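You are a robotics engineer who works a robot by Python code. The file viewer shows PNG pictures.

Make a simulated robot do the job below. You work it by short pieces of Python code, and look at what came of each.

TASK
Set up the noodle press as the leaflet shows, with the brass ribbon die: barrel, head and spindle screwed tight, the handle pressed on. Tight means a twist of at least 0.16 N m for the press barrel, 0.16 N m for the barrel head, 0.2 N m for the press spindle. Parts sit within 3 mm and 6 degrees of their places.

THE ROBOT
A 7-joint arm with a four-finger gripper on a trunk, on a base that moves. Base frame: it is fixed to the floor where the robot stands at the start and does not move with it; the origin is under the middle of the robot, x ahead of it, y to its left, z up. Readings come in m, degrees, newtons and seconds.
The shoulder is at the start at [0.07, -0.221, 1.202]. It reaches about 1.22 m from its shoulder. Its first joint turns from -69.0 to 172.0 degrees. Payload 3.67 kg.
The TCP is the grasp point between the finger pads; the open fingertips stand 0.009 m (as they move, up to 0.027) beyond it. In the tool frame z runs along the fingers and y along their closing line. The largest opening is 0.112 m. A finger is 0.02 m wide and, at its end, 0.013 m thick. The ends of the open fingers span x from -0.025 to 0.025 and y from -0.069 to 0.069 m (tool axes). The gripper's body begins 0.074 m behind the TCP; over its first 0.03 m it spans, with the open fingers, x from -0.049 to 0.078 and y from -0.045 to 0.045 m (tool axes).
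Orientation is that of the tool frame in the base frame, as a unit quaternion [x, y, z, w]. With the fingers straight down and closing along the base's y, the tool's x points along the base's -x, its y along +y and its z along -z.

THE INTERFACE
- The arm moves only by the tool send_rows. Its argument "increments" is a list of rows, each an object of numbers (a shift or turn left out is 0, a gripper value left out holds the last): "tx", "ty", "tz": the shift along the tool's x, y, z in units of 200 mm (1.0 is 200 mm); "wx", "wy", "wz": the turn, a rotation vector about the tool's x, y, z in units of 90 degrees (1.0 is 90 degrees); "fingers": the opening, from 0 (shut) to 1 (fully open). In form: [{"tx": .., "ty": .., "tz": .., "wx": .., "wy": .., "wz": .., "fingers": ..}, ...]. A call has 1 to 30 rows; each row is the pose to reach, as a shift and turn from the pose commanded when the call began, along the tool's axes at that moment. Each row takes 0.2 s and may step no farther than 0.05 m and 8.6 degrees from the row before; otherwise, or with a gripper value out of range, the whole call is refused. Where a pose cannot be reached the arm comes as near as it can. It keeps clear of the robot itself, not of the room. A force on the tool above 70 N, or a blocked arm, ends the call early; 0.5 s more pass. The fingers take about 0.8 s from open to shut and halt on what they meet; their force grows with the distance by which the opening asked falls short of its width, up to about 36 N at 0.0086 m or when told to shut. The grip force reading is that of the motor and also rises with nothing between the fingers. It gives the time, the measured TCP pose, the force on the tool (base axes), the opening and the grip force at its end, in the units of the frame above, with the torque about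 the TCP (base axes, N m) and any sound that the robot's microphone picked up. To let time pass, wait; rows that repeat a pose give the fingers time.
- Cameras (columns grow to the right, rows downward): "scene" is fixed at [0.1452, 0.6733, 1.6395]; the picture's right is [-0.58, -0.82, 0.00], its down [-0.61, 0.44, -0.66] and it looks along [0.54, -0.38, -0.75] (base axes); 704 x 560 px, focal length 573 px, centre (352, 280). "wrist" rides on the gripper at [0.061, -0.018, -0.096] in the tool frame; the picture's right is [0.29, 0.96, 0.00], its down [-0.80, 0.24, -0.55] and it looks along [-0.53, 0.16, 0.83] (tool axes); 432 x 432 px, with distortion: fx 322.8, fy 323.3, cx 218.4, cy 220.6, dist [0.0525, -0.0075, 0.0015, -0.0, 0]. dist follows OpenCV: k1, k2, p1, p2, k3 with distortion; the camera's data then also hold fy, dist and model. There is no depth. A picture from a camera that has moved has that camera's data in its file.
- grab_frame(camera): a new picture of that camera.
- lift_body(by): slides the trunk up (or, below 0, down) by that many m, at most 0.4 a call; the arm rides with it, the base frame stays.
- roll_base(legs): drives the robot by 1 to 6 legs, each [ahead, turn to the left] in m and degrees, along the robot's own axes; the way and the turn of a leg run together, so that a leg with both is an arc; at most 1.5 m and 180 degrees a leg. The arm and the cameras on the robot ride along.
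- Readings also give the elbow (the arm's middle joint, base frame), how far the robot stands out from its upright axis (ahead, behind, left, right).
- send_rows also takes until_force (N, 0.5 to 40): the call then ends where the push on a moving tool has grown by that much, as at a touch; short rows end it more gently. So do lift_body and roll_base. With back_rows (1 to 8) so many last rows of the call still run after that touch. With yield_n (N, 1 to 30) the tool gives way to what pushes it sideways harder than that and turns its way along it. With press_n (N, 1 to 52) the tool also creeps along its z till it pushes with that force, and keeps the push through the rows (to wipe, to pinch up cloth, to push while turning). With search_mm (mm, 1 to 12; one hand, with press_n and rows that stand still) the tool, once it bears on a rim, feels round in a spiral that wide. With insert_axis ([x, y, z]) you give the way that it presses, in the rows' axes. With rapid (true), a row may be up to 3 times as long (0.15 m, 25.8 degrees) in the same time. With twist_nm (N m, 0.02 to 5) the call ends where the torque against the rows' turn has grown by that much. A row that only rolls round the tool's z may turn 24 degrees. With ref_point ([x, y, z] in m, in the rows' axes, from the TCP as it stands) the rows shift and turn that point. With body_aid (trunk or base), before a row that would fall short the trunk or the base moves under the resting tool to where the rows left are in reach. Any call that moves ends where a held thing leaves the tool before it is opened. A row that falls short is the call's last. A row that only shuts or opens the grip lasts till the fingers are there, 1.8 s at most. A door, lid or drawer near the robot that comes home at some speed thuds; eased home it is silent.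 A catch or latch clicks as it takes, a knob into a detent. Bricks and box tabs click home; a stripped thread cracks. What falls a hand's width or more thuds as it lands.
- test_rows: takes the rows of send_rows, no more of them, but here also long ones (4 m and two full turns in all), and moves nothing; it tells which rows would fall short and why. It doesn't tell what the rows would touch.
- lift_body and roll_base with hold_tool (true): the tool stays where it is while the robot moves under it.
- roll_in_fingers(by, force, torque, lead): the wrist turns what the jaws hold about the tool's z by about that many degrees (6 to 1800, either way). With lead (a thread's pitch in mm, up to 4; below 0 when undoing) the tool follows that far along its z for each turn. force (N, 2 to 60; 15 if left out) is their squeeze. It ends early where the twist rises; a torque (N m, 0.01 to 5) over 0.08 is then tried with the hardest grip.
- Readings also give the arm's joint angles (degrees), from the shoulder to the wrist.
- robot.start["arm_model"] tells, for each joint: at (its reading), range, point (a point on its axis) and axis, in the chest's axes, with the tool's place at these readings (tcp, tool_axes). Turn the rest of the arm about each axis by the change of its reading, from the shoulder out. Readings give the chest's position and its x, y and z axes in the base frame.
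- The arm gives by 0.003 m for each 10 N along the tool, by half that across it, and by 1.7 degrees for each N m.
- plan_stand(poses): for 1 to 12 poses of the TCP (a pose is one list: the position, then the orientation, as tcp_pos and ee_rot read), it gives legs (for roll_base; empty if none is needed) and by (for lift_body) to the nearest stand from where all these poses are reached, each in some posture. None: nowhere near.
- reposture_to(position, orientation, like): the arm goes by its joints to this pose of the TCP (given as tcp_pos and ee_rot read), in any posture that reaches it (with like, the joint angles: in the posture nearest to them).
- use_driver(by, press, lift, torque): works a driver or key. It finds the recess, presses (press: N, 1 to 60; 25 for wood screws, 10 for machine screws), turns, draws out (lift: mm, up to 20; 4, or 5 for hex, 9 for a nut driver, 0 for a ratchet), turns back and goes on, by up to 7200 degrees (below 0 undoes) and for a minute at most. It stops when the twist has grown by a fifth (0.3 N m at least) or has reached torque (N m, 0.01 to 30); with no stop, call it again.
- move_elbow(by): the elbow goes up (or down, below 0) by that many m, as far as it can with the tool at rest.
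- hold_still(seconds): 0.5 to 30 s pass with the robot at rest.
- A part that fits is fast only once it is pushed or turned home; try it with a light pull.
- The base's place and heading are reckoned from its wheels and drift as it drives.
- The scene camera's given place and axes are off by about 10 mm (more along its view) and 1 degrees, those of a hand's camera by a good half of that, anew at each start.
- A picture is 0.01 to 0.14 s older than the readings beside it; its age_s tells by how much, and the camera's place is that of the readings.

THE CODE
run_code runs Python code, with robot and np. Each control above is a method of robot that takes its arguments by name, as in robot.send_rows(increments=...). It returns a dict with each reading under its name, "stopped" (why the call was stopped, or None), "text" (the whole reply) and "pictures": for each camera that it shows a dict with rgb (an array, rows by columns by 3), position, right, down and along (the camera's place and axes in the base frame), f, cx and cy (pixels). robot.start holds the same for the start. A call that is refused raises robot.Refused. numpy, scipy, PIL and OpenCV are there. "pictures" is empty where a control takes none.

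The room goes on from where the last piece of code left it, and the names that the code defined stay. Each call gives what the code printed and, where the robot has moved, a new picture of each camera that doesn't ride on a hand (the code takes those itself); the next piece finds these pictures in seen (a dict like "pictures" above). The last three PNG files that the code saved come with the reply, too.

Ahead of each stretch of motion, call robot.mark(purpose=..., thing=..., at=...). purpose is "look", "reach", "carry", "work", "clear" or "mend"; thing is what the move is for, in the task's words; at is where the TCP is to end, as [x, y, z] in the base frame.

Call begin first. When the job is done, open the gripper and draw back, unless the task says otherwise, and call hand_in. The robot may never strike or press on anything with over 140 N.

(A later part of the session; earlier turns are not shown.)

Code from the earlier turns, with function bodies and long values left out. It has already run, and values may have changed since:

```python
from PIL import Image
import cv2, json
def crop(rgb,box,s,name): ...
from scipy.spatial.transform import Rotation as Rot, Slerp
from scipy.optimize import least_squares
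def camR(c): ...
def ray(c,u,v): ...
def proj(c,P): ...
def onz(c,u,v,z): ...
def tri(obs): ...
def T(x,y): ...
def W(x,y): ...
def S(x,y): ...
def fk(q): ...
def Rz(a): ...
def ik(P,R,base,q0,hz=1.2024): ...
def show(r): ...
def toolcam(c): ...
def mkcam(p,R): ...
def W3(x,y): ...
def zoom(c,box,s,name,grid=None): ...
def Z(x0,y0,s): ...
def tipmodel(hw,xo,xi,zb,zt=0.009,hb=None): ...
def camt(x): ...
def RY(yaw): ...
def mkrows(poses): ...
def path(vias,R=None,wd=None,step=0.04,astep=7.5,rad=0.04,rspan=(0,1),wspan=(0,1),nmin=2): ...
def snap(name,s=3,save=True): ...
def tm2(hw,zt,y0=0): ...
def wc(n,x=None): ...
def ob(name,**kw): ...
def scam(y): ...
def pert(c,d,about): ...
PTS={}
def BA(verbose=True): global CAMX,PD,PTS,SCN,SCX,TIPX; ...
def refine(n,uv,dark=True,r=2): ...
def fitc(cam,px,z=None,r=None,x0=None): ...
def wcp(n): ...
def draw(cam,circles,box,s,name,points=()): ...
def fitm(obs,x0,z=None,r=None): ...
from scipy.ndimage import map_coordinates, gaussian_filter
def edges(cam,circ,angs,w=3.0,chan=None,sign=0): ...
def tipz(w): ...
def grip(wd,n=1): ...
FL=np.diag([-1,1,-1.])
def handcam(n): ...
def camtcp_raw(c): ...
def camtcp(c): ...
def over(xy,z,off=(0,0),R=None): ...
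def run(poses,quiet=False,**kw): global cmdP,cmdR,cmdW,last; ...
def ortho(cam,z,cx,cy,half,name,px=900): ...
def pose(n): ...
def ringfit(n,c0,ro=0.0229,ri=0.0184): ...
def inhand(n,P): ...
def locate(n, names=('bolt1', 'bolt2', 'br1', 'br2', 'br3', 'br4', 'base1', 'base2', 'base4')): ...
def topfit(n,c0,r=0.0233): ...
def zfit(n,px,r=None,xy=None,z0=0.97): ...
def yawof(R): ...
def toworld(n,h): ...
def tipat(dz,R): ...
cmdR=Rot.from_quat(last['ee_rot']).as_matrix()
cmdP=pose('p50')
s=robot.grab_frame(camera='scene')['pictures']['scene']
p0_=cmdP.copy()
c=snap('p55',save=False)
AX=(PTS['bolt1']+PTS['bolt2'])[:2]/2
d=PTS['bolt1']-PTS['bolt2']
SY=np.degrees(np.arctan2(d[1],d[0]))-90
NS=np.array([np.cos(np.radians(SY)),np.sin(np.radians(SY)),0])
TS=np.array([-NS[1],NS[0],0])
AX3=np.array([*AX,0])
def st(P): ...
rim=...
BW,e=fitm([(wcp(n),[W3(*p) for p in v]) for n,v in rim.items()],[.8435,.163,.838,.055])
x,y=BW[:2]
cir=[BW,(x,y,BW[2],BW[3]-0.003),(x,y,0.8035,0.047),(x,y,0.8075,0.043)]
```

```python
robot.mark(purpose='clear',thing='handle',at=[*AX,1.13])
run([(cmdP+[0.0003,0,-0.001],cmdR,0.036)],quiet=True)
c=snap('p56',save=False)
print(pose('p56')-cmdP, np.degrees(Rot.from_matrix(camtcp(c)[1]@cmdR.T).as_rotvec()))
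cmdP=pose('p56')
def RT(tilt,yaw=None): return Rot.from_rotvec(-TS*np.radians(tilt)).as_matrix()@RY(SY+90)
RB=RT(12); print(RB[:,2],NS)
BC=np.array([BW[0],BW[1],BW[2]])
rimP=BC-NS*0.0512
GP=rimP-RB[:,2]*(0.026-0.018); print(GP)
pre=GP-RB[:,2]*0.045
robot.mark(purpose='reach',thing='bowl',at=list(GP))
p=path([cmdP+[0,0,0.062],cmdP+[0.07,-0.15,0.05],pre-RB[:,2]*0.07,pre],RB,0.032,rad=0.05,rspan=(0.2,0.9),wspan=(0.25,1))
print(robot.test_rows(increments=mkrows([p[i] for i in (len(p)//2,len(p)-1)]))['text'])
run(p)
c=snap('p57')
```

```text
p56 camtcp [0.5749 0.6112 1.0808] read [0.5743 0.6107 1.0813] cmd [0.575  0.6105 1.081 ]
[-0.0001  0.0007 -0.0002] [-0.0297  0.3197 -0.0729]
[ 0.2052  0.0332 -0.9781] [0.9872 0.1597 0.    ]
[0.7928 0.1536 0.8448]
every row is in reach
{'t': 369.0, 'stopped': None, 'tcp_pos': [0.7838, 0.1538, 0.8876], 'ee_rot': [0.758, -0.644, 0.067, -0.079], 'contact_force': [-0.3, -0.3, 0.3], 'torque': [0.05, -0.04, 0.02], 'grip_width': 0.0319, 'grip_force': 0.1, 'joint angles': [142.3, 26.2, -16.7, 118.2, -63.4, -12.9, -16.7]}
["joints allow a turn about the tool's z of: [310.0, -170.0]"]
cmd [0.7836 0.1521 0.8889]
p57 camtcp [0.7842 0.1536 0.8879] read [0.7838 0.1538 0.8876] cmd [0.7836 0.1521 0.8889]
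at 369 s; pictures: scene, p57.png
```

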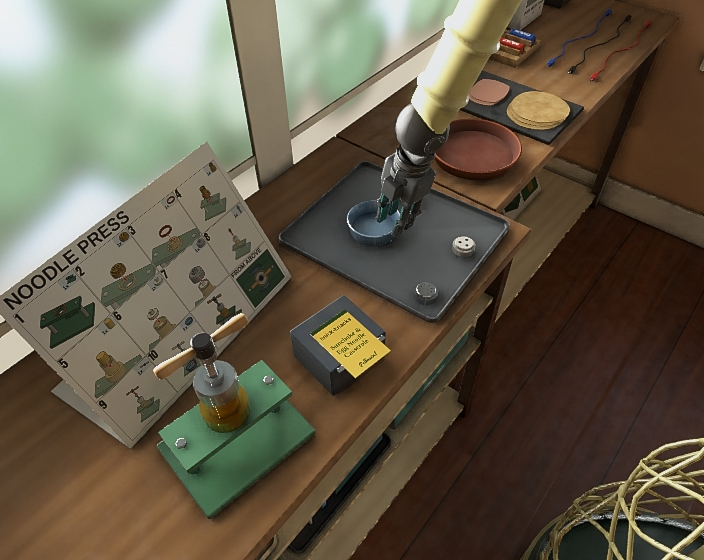

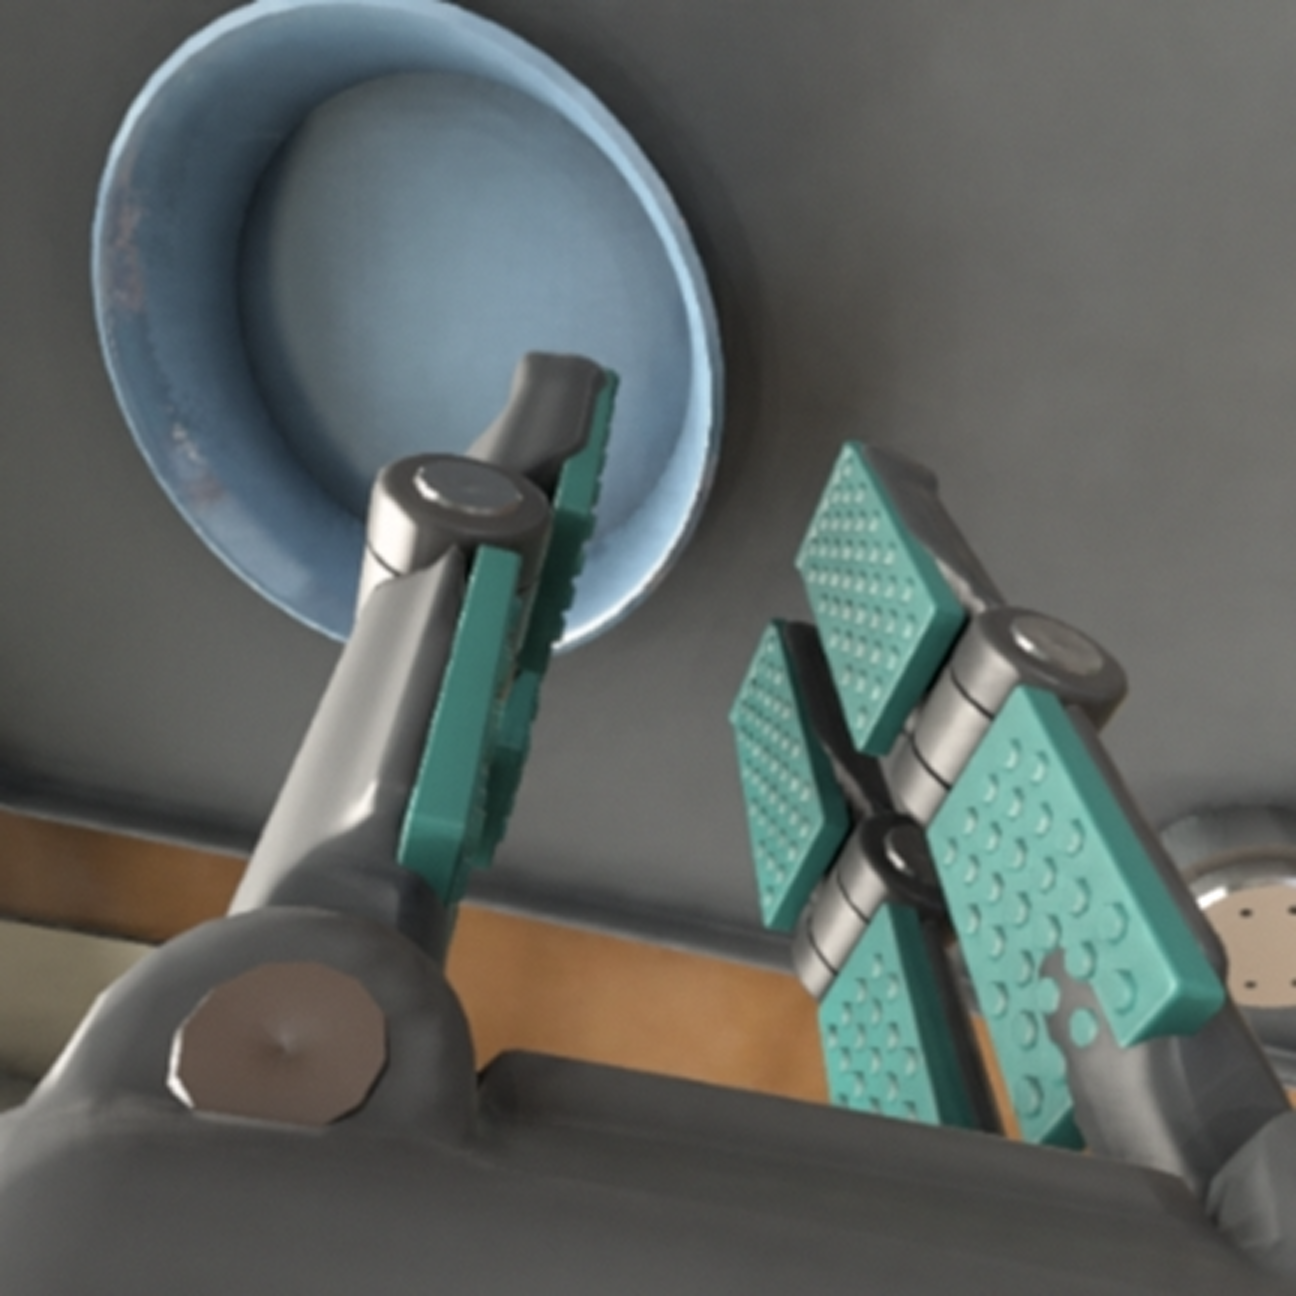

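```python
cam=wcp('p57'); yw=SY+90
c1=BW.copy(); BL=(-1,0,1)
for it in range(3):
    px=edges(cam,c1,yw+np.r_[np.arange(-100,-20,8),np.arange(45,170,8),np.arange(215,260,8)],w=3,chan=(1,1,1),sign=-1); c1,e=fitc(cam,px,z=0.837)
print(c1,e.std())
draw(cam,[c1],np.array([20,0,250,225]),5,'a.png')
RB_=c1[3]
off=pose('p57')-cmdP; print(off)
rimP=np.array([c1[0],c1[1],0.837])-NS*(RB_-0.0048)
GP=rimP-RB[:,2]*(0.026-0.018)-off; print(GP)
if e.std()<0.6 and np.linalg.norm(c1[:2]-BW[:2])<0.004:
    p=path([GP],step=0.02)
    run(p+[(p[-1][0],p[-1][1],0.002)])
    c=snap('p58')
```

```text
[0.8452 0.1623 0.837  0.0549] 0.5159640865463595
[ 0.0006  0.0015 -0.0009]
[0.7935 0.1526 0.8457]
{'t': 370.7, 'stopped': None, 'tcp_pos': [0.796, 0.1533, 0.8444], 'ee_rot': [0.758, -0.644, 0.067, -0.079], 'contact_force': [0.3, 0.9, -0.2], 'torque': [-0.08, 0.0, -0.01], 'grip_width': 0.0115, 'grip_force': 36.4, 'joint angles': [136.0, 24.8, -17.1, 115.6, -63.7, -8.2, -15.1]}
["joints allow a turn about the tool's z of: [320.0, -170.0]"]
cmd [0.7935 0.1526 0.8457]
p58 camtcp [0.7954 0.1535 0.8448] read [0.796  0.1533 0.8444] cmd [0.7935 0.1526 0.8457]
at 371 s; pictures: scene, a.png, p58.png
```

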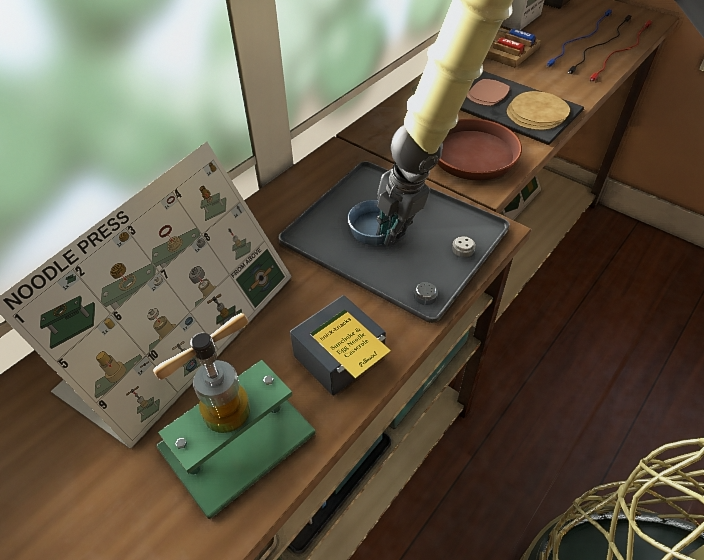

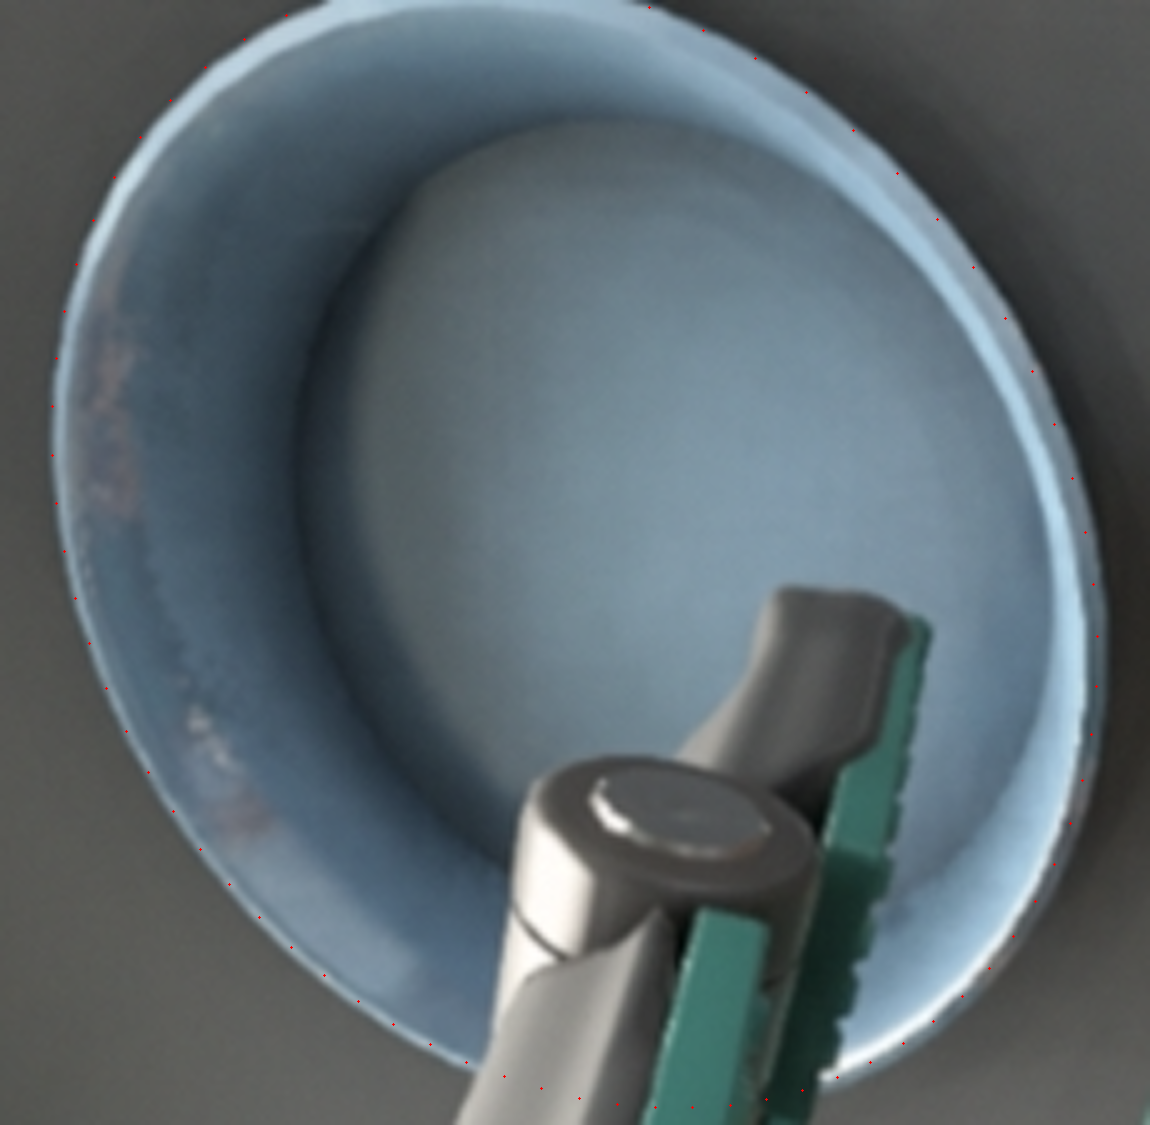

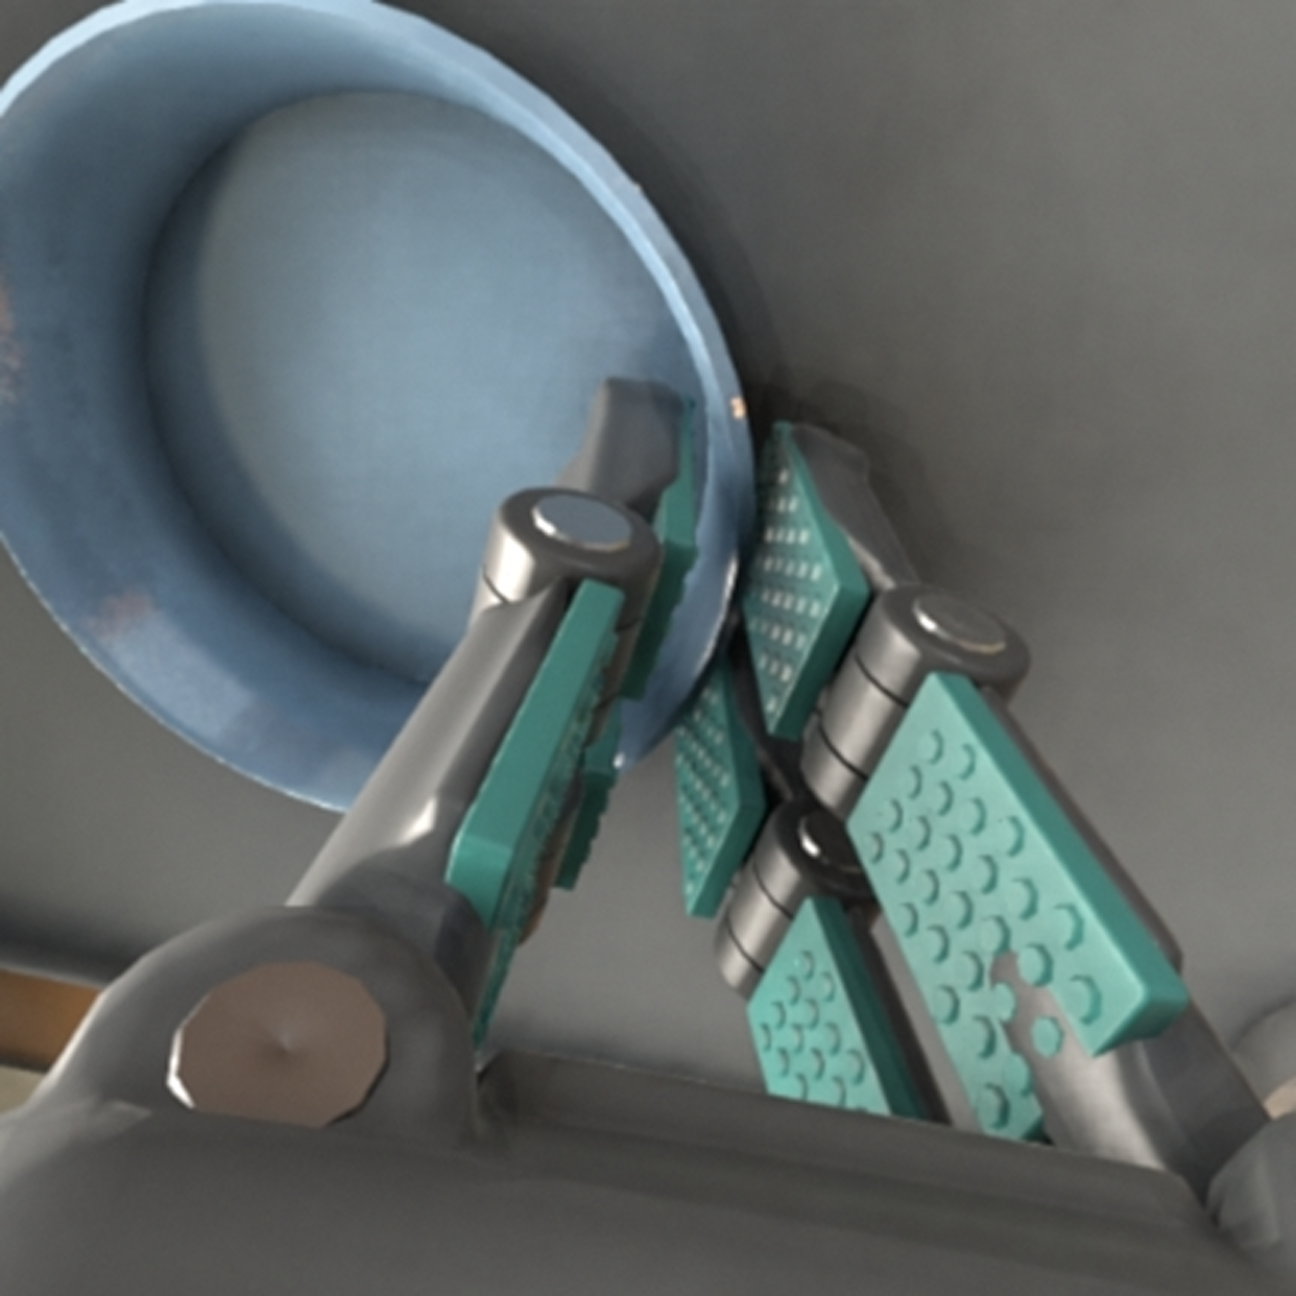

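```python
print(cmdP,cmdR,BW,AX3,NS,TS)
snap('p59')
sc=robot.grab_frame(camera='scene')
print(sc.keys())
```

```text
[0.7935 0.1526 0.8457] [[ 0.1597 -0.9656  0.2052]
 [-0.9872 -0.1562  0.0332]
 [ 0.     -0.2079 -0.9781]] [0.845  0.1621 0.837  0.0564] [0.5741 0.6103 0.    ] [0.9872 0.1597 0.    ] [-0.1597  0.9872  0.    ]
p59 camtcp [0.7954 0.1535 0.8448] read [0.796  0.1533 0.8444] cmd [0.7935 0.1526 0.8457]
dict_keys(['stopped', 'text', 'taken', 'pictures'])
at 371 s; pictures: p59.png
```

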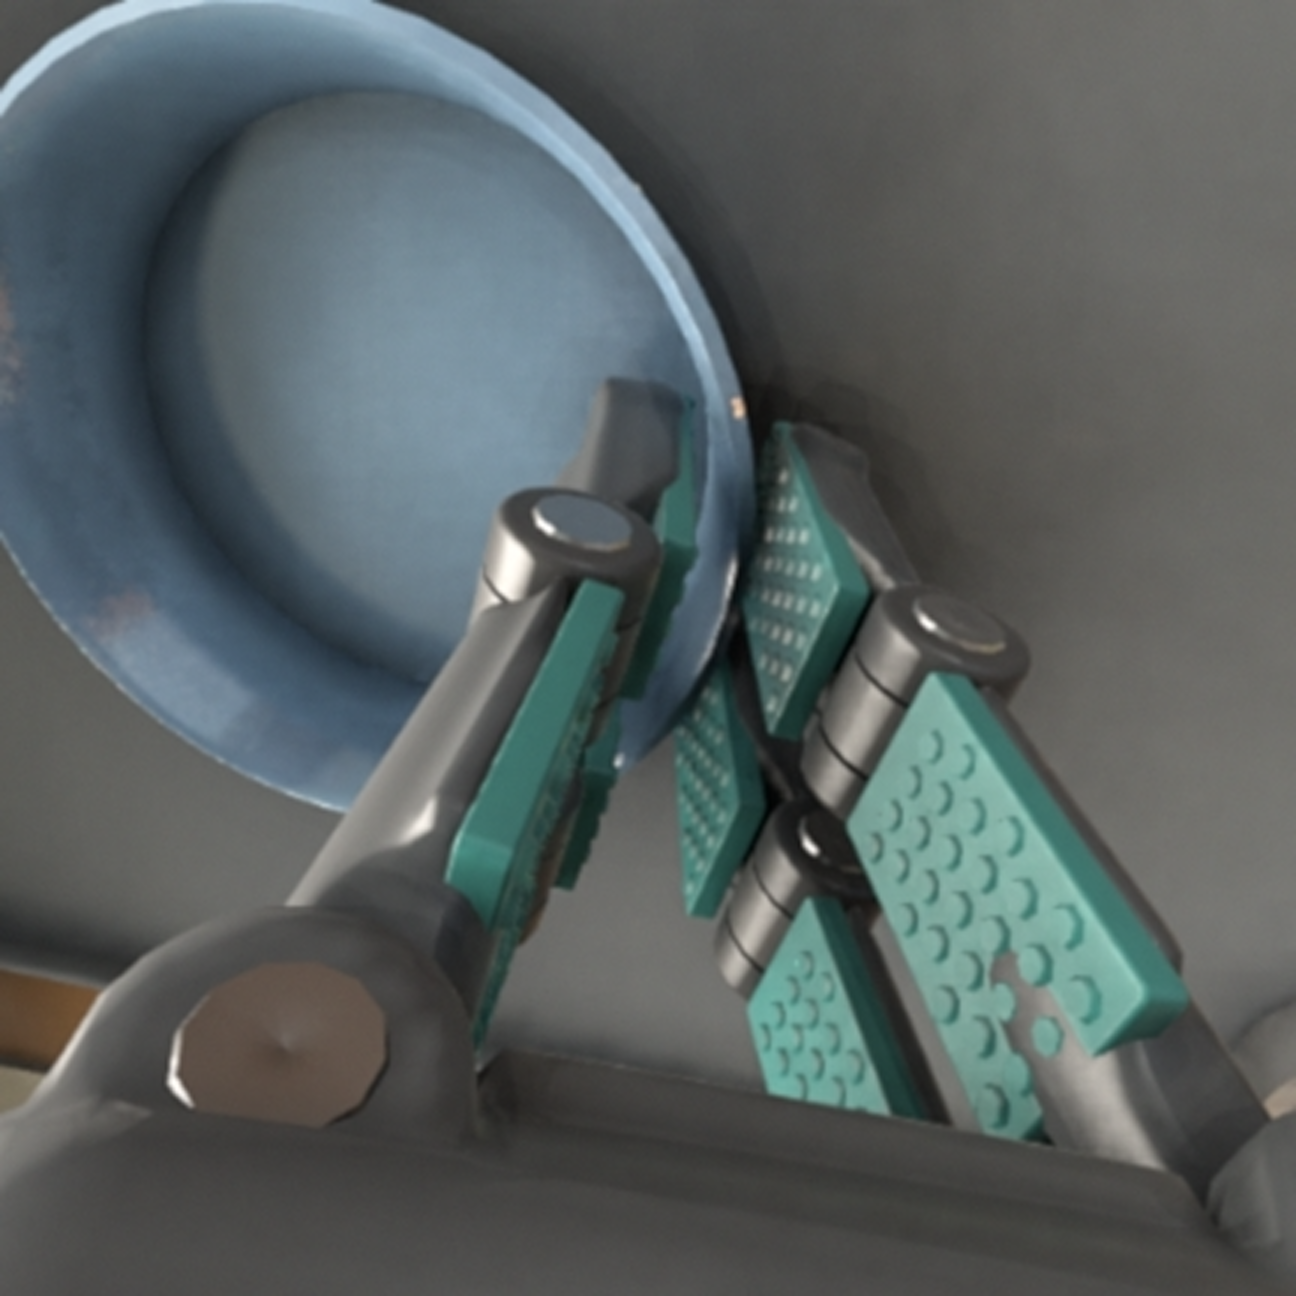

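```python
print(PTS)
S=dict(SCN); S['rgb']=sc['pictures']['scene']['rgb']
Image.fromarray(cv2.resize(S['rgb'],None,fx=2,fy=2,interpolation=cv2.INTER_CUBIC)).save('sc.png')
c=wcp('p59')
draw(c,[(BW[0],BW[1],0.837,0.055),(BW[0],BW[1],0.837,0.052),(BW[0],BW[1],0.8065,0.046)],np.array([0,0,300,300]),4,'d.png')
```

```text
{'die': array([0.6999, 0.222 , 0.8227]), 'steel': array([0.6405, 0.1854, 0.8228]), 'head': array([0.6801, 0.1151, 0.8394]), 'dough': array([0.783 , 0.2609, 0.8448]), 'ring': array([0.9046, 0.3064, 0.8098]), 'base2': array([0.5183, 0.5019, 0.8101]), 'base1': array([0.4869, 0.695 , 0.8103]), 'br1': array([0.5228, 0.6931, 0.8957]), 'br2': array([0.5513, 0.516 , 0.896 ]), 'br3': array([0.6255, 0.5283, 0.896 ]), 'br4': array([0.5966, 0.7049, 0.8961]), 'bolt1': array([0.5621, 0.6843, 0.9004]), 'bolt2': array([0.586 , 0.5363, 0.9001]), 'collar': array([0.5743, 0.6107, 0.9004]), 'hub': array([0.7801, 0.0081, 0.8242]), 'spindle': array([0.8863, 0.0391, 0.8889]), 'barreltop': array([0.9412, 0.0632, 0.8801]), 'white': array([0.6978, 0.043 , 0.8225]), 'piston': array([0.9648, 0.1748, 0.8263]), 'leafR': array([0.8262, 0.372 , 0.8028]), 'n1': array([0.5389, 0.3435, 0.8763]), 'n2': array([0.5284, 0.4184, 0.8745]), 'n3': array([0.6338, 0.4333, 0.8749]), 'n4': array([0.6433, 0.3582, 0.8768]), 'boxc': array([0.6643, 0.4579, 0.8726]), 'sh0': array([0.6454, 0.1757, 0.8226]), 'sh1': array([0.6513, 0.1811, 0.8227]), 'sh2': array([0.6517, 0.1896, 0.8227]), 'sh3': array([0.646 , 0.1957, 0.8227]), 'sh4': array([0.6376, 0.1956, 0.8226]), 'leafG': array([0.8246, 0.386 , 0.8148]), 'leafL': array([0.6528, 0.7529, 0.8059]), 'dieB': array([0.7575, 0.1908, 0.8227]), 'dieS': array([0.5744, 0.6104, 0.9159]), 'base4': array([0.6623, 0.5257, 0.811 ]), 'stopL': array([0.6236, 0.648 , 0.8205]),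 'stopR': array([0.6334, 0.5909, 0.8215]), 'base3': array([0.6313, 0.719 , 0.8121]), 'blkA': array([0.912 , 0.0281, 0.8344]), 'blkB': array([0.8744, 0.0136, 0.8334]), 'blkC': array([0.8604, 0.0505, 0.8336]), 'blkD': array([0.8975, 0.0654, 0.8333])}
at 371 s; pictures: sc.png, d.png
```

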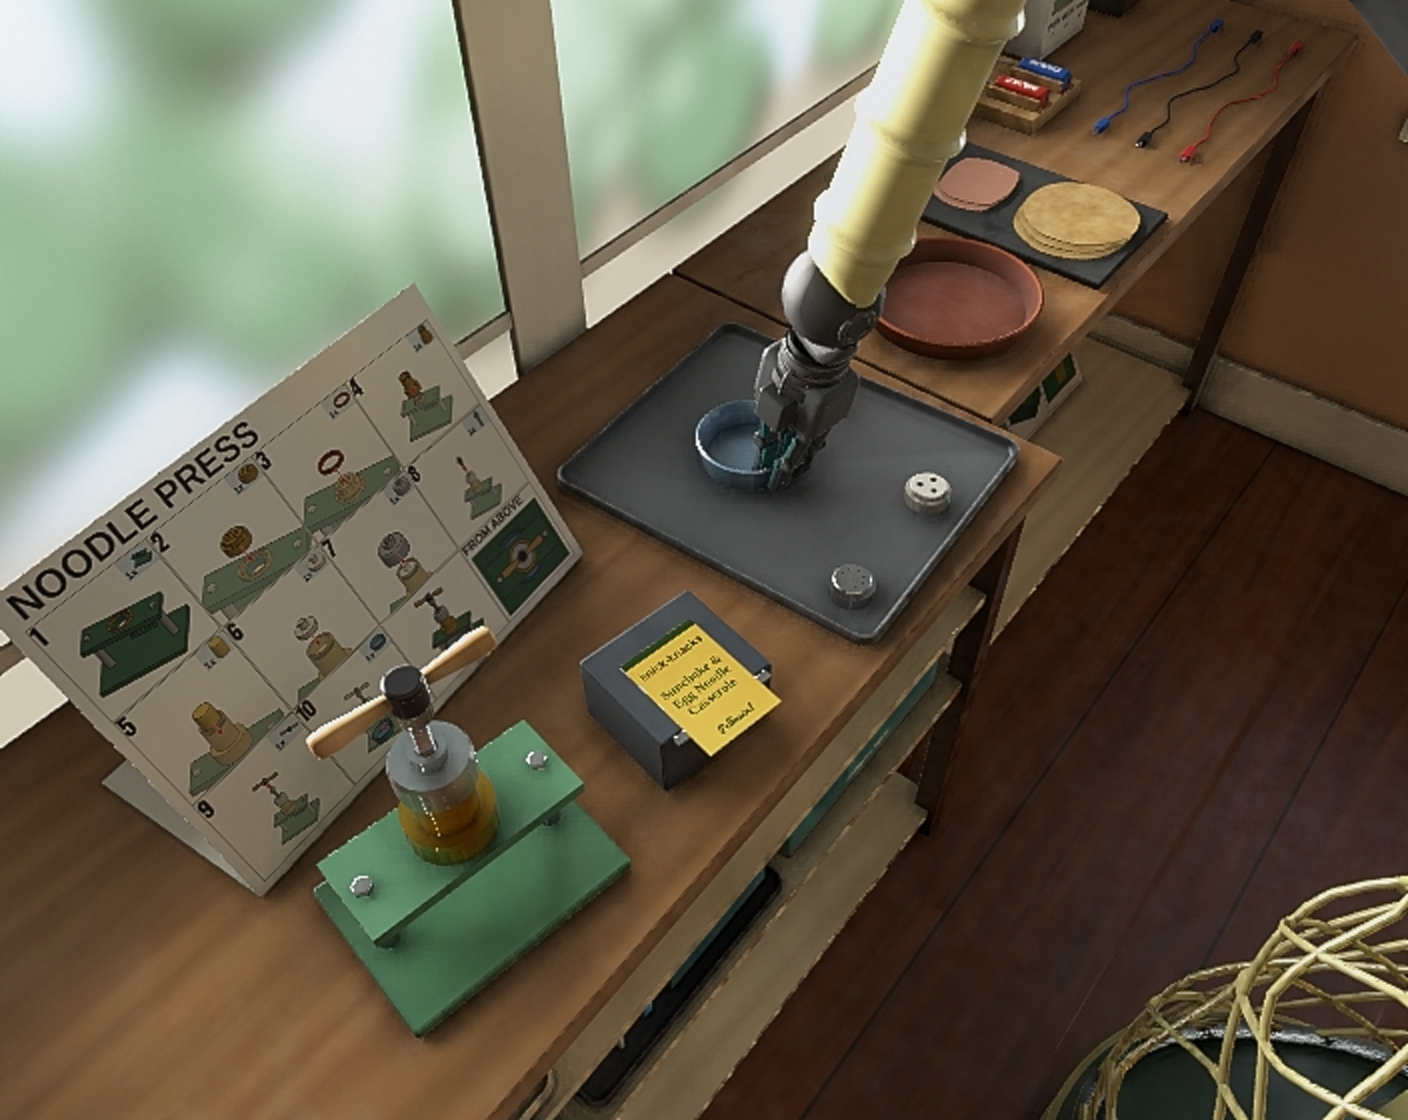

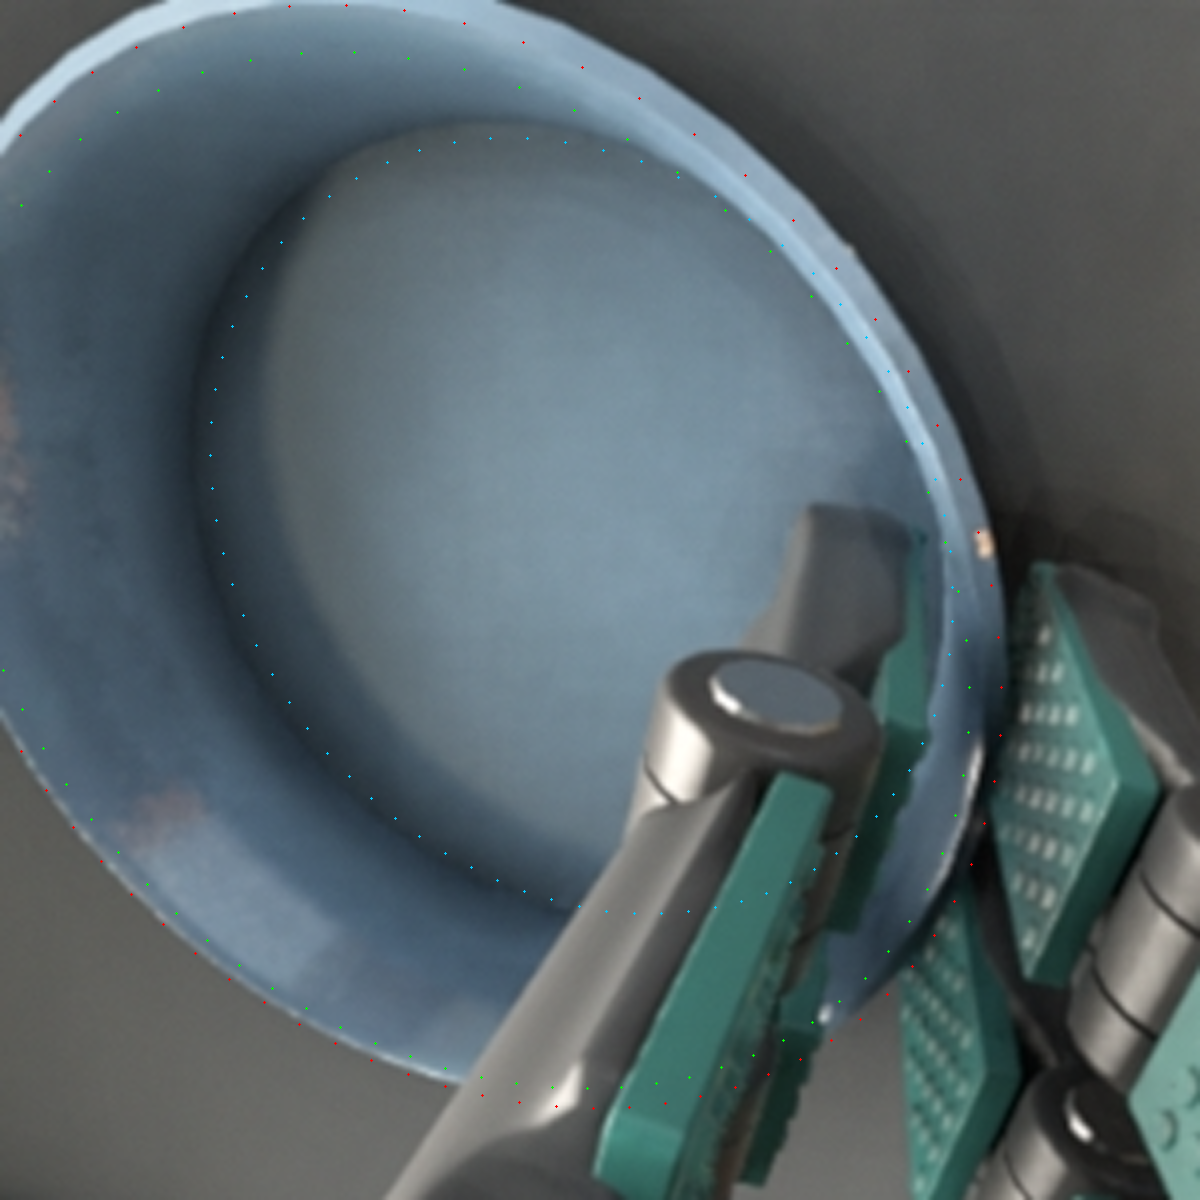

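```python
print(proj(S,[PTS[k] for k in ('blkA','blkB','blkC','blkD')])*2)
def rimpts(cam,C,nrm,r,angs):
    nrm=np.array(nrm)/np.linalg.norm(nrm); a=np.cross([0,1,0],nrm); a/=np.linalg.norm(a); b=np.cross(nrm,a)
    an=np.radians(angs); return np.array(C)+r*(np.cos(an)[:,None]*a+np.sin(an)[:,None]*b)
def fit5(cam,px,C0,r=None,r0=0.055,prior=None):
    px=np.array(px)
    def f(x):
        C=x[:3]; n=np.array([x[3],x[4],1.]); rr=r if r is not None else x[5]
        q=proj(cam,rimpts(cam,C,n,rr,np.arange(0,360,0.25)))
        o=[]
        for p in px:
            i=np.argmin(np.linalg.norm(q-p,axis=1)); t=q[(i+1)%len(q)]-q[i-1]; t/=np.linalg.norm(t)
            o.append(t[0]*(p-q[i])[1]-t[1]*(p-q[i])[0])
        return np.r_[o,(prior(x) if prior else [])]
    s=least_squares(f,np.r_[C0,0,0,r0],x_scale=[.001]*3+[.01,.01,.001],loss='soft_l1'); return s.x,s.fun.round(1)
c=wcp('p59')
angs=np.arange(0,360,6)
pp=proj(c,rimpts(c,[BW[0],BW[1],0.837],[0,0,1],0.0555,angs))
for a,p in zip(angs,pp): print(a,(p*3).round(0),end='; ')
```

```text
[[812.5168 356.5472]
 [843.8043 370.4982]
 [824.647  389.6605]
 [793.03   376.4881]]
0 [-63. 292.]; 6 [-63. 335.]; 12 [-58. 378.]; 18 [-49. 420.]; 24 [-37. 461.]; 30 [-21. 500.]; 36 [ -2. 538.]; 42 [ 19. 574.]; 48 [ 42. 608.]; 54 [ 68. 640.]; 60 [ 95. 670.]; 66 [124. 698.]; 72 [154. 723.]; 78 [185. 745.]; 84 [216. 765.]; 90 [249. 783.]; 96 [282. 798.]; 102 [315. 810.]; 108 [349. 820.]; 114 [383. 827.]; 120 [416. 831.]; 126 [450. 832.]; 132 [482. 830.]; 138 [515. 826.]; 144 [546. 818.]; 150 [576. 807.]; 156 [605. 792.]; 162 [633. 775.]; 168 [658. 754.]; 174 [681. 729.]; 180 [702. 701.]; 186 [720. 670.]; 192 [734. 636.]; 198 [745. 598.]; 204 [752. 557.]; 210 [753. 514.]; 216 [750. 468.]; 222 [742. 421.]; 228 [728. 372.]; 234 [709. 323.]; 240 [684.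 274.]; 246 [653. 227.]; 252 [616. 181.]; 258 [575. 138.]; 264 [529. 100.]; 270 [480.  66.]; 276 [427.  39.]; 282 [374.  18.]; 288 [319.   3.]; 294 [266.  -3.]; 300 [214.  -3.]; 306 [164.   4.]; 312 [119.  19.]; 318 [77. 39.]; 324 [41. 65.]; 330 [10. 96.]; 336 [-16. 130.]; 342 [-36. 168.]; 348 [-50. 208.]; 354 [-59. 250.];
at 371 s; pictures: none, as the robot has not moved
```

```python
A1=list(range(40,104,4)); A2=list(range(190,276,4))
def rimedges(cam,C,nrm,r,angs,w=4,chan=(-0.5,0.3,1.2)):
    img=cam['rgb'].astype(float); out=[]
    for a in angs:
        p,pa,pb=proj(cam,rimpts(cam,C,nrm,r,np.array([a,a+.5,a-.5]))); t=pa-pb; t/=np.linalg.norm(t); n=np.array([t[1],-t[0]])
        if n@(p-proj(cam,C)[0])<0: n=-n
        if not (3<p[0]<img.shape[1]-4 and 3<p[1]<img.shape[0]-4): continue
        s=np.arange(-w,w+.01,0.1); prof=0
        for o in (-1,0,1):
            q=p+s[:,None]*n+o*t
            prof=prof+np.array([map_coordinates(img[...,k],[q[:,1],q[:,0]],order=3,mode='nearest') for k in range(3)])/3
        m=-np.array(chan)@np.gradient(prof,axis=1); i=np.argmax(m)
        if 2<i<len(s)-3: out.append(p+s[i]*n)
    return out
C0=np.array([BW[0],BW[1],0.837])
e=rimedges(c,C0,[0,0,1],0.056,A1+A2,w=9)
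e+=[W3(2,92),W3(60,40),W3(100,12)]
print(len(e))
for r in (0.055,0.056,0.057):
    x,res=fit5(c,e,C0,r=r); print(r,x[:3].round(4),np.degrees(x[3:5]).round(1),np.abs(res).max(),res.std().round(2), 'rel',((x[:3]-pose('p59'))@np.c_[NS,TS,[0,0,1]]).round(4))
print(fitc(c,e,z=0.837,x0=C0)[0],fitc(c,e,r=0.055,x0=C0)[0])
im=cv2.resize(c['rgb'][:300,:300],None,fx=4,fy=4,interpolation=cv2.INTER_CUBIC).copy()
for p in e: cv2.circle(im,(int((p[0]+.5)*4),int((p[1]+.5)*4)),2,(255,0,0),-1)
Image.fromarray(im).save('d.png')
def SP(n,t,z): return AX3+n*NS+t*TS+np.array([0,0,z])
print(st(cmdP))
vias=[cmdP+[0,0,0.11],SP(-0.152,-0.11,0.95),SP(-0.152,0,0.92),SP(-0.152,0,0.87),SP(-0.072,0,0.86)]
ps=[(np.array(v),cmdR,None) for v in vias]
print(robot.test_rows(increments=mkrows(ps))['text'])
```

```text
40
0.055 [0.8464 0.1604 0.8356] [-0.7 -2.1] 3.1 1.01 rel [ 0.0515 -0.0013 -0.0092]
0.056 [0.8471 0.1617 0.8335] [-0.7 -2.1] 3.1 1.01 rel [ 0.0523 -0.0001 -0.0113]
0.057 [0.8478 0.163  0.8314] [-0.7 -2.1] 3.1 1.01 rel [ 0.0532  0.001  -0.0133]
[0.8463 0.1606 0.837  0.0554] [0.846  0.1601 0.8378 0.055 ]
[ 0.1435 -0.4869  0.8457]
every row is in reach
at 371 s; pictures: scene, d.png
```

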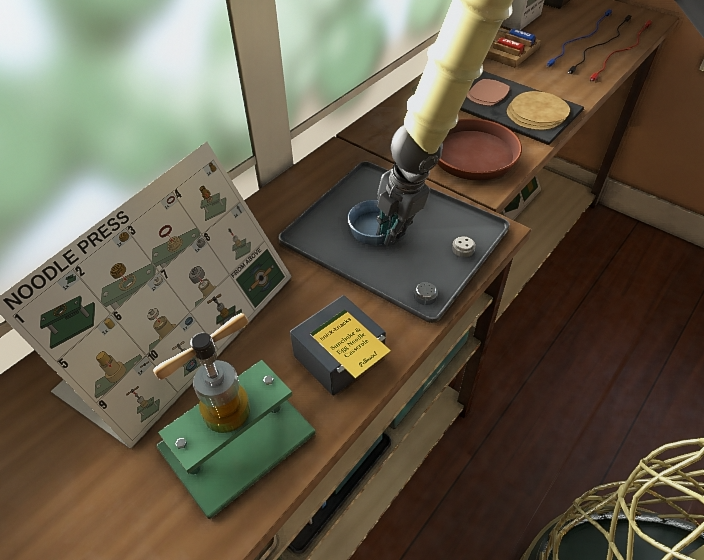

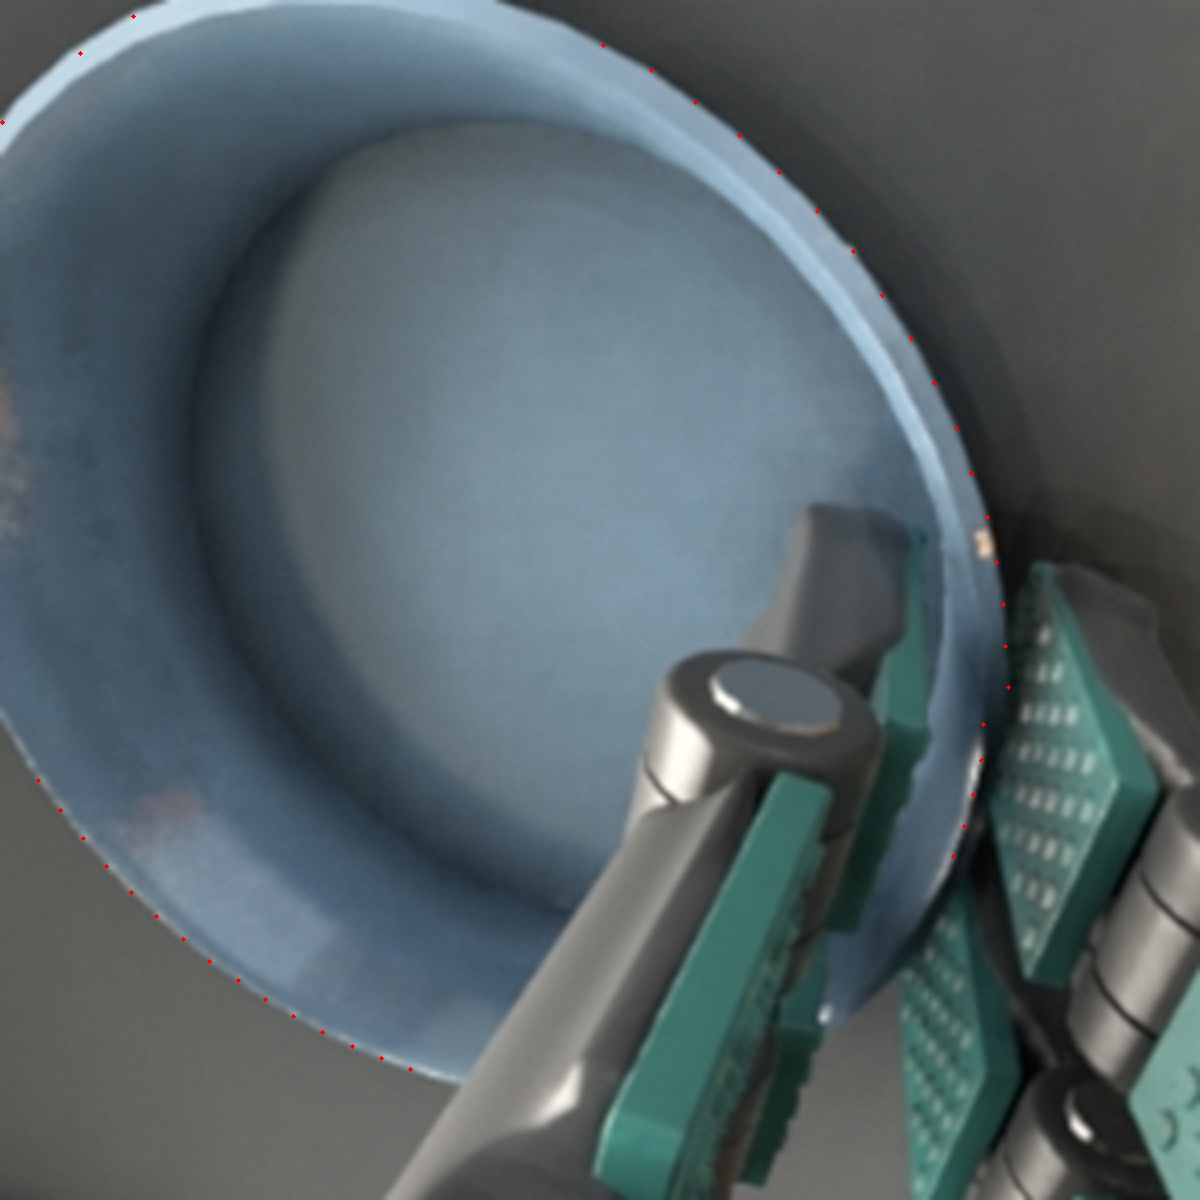

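```python
goal=SP(-0.072,0,0.852)
robot.mark(purpose='carry',thing='bowl',at=[float(v) for v in goal])
run(path([cmdP+[0,0,0.107],SP(-0.158,-0.11,0.952),SP(-0.158,0,0.875)],step=0.036,rad=0.05))
snap('p60')
print(st(cmdP),st(pose('p60')))
```

```text
{'t': 375.6, 'stopped': None, 'tcp_pos': [0.4194, 0.5846, 0.8754], 'ee_rot': [0.759, -0.643, 0.066, -0.078], 'contact_force': [0.3, -0.4, -2.3], 'torque': [0.0, 0.05, -0.01], 'grip_width': 0.0115, 'grip_force': 36.1, 'joint angles': [130.4, -14.5, 20.4, 102.1, -39.4, -27.8, 11.2]}
["joints allow a turn about the tool's z of: [20.0, -200.0]"]
cmd [0.4181 0.5851 0.875 ]
p60 camtcp [0.4189 0.585  0.8749] read [0.4194 0.5846 0.8754] cmd [0.4181 0.5851 0.875 ]
[-0.158 -0.     0.875] [-0.1572 -0.0002  0.8749]
at 376 s; pictures: scene, p60.png
```

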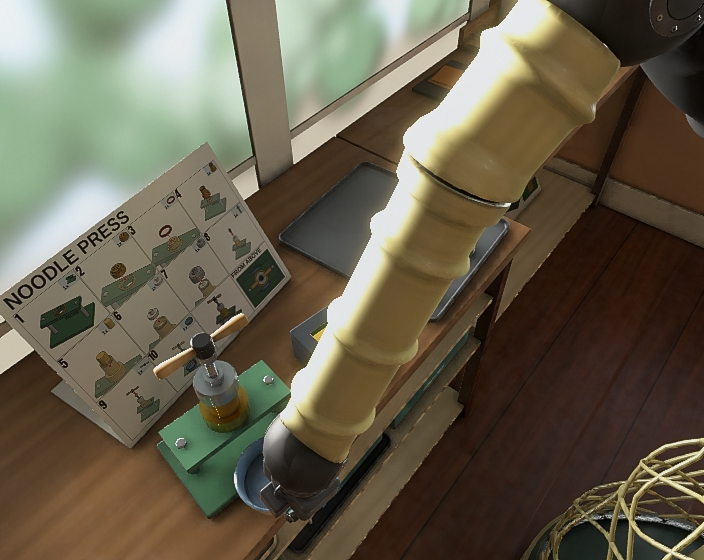

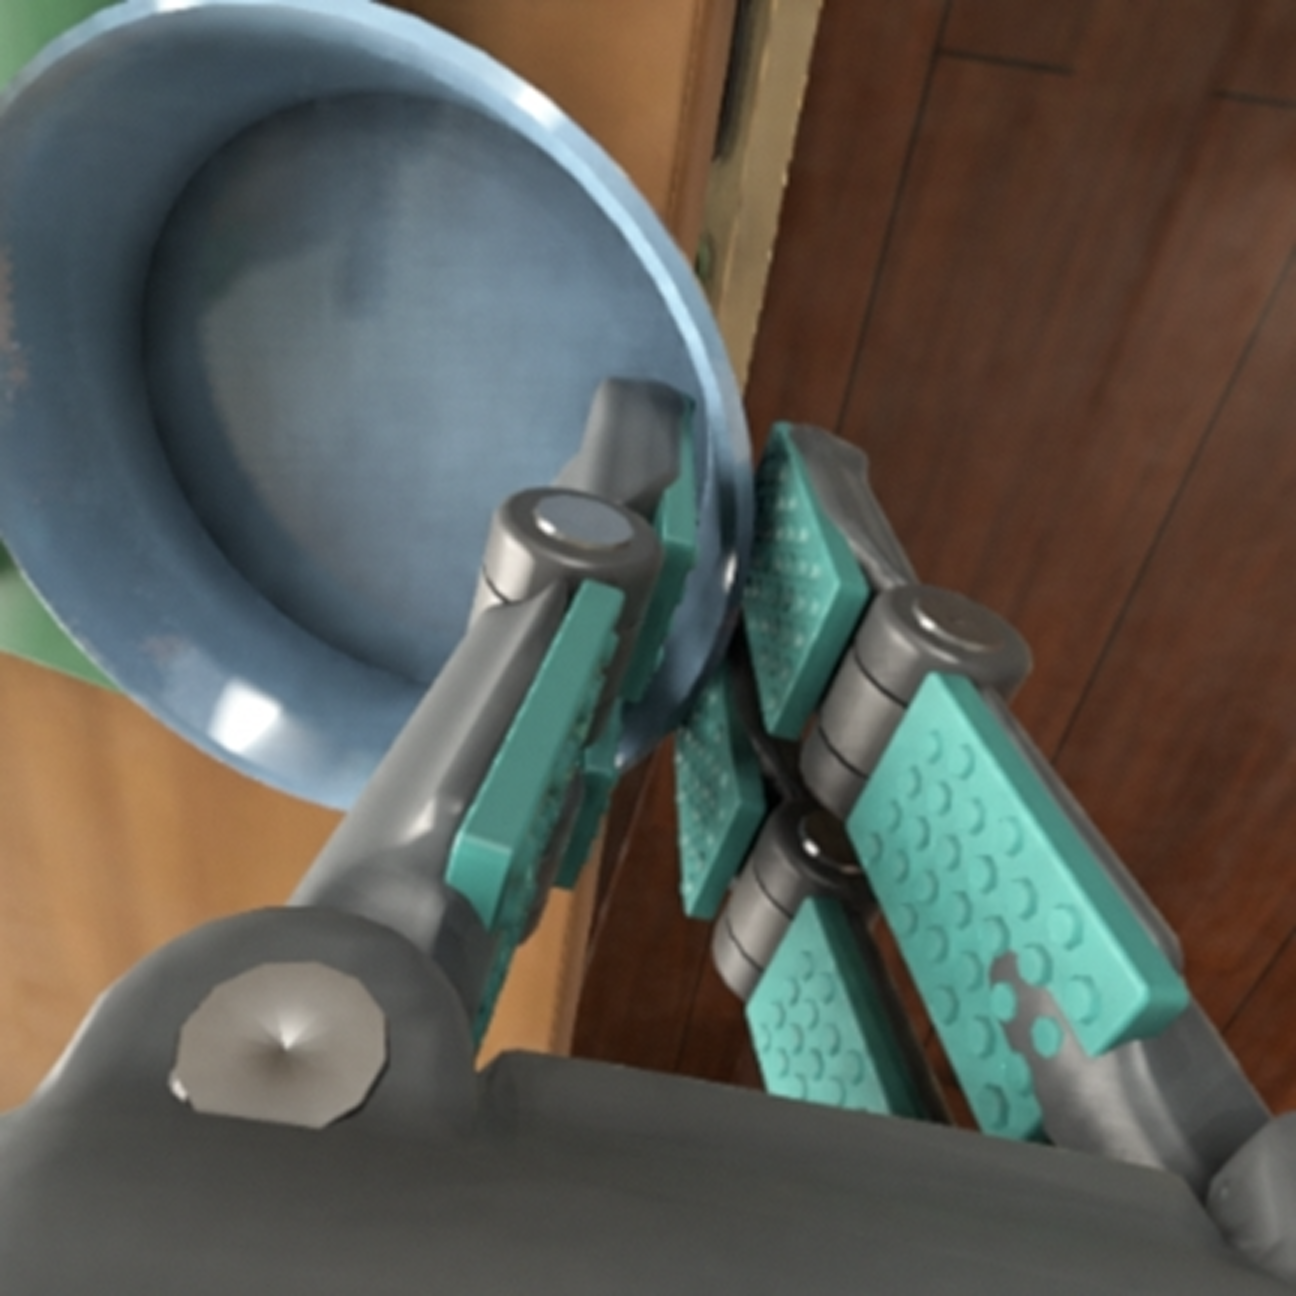

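```python
run(path([SP(-0.145,0.0005,0.861),SP(-0.088,0.0005,0.859)],step=0.02,rad=0.015))
snap('p61')
print(st(cmdP),st(pose('p61')))
```

```text
{'t': 377.1, 'stopped': None, 'tcp_pos': [0.4881, 0.5952, 0.8585], 'ee_rot': [0.758, -0.643, 0.068, -0.079], 'contact_force': [-0.3, -0.4, -1.9], 'torque': [-0.02, 0.1, -0.01], 'grip_width': 0.0115, 'grip_force': 35.4, 'joint angles': [126.1, -10.3, 17.4, 96.9, -41.2, -29.1, 6.6]}
["joints allow a turn about the tool's z of: [60.0, -200.0]"]
cmd [0.4871 0.5967 0.859 ]
p61 camtcp [0.4875 0.596  0.8586] read [0.4881 0.5952 0.8585] cmd [0.4871 0.5967 0.859 ]
[-0.088   0.0005  0.859 ] [-0.0878 -0.0003  0.8586]
at 377 s; pictures: scene, p61.png
```

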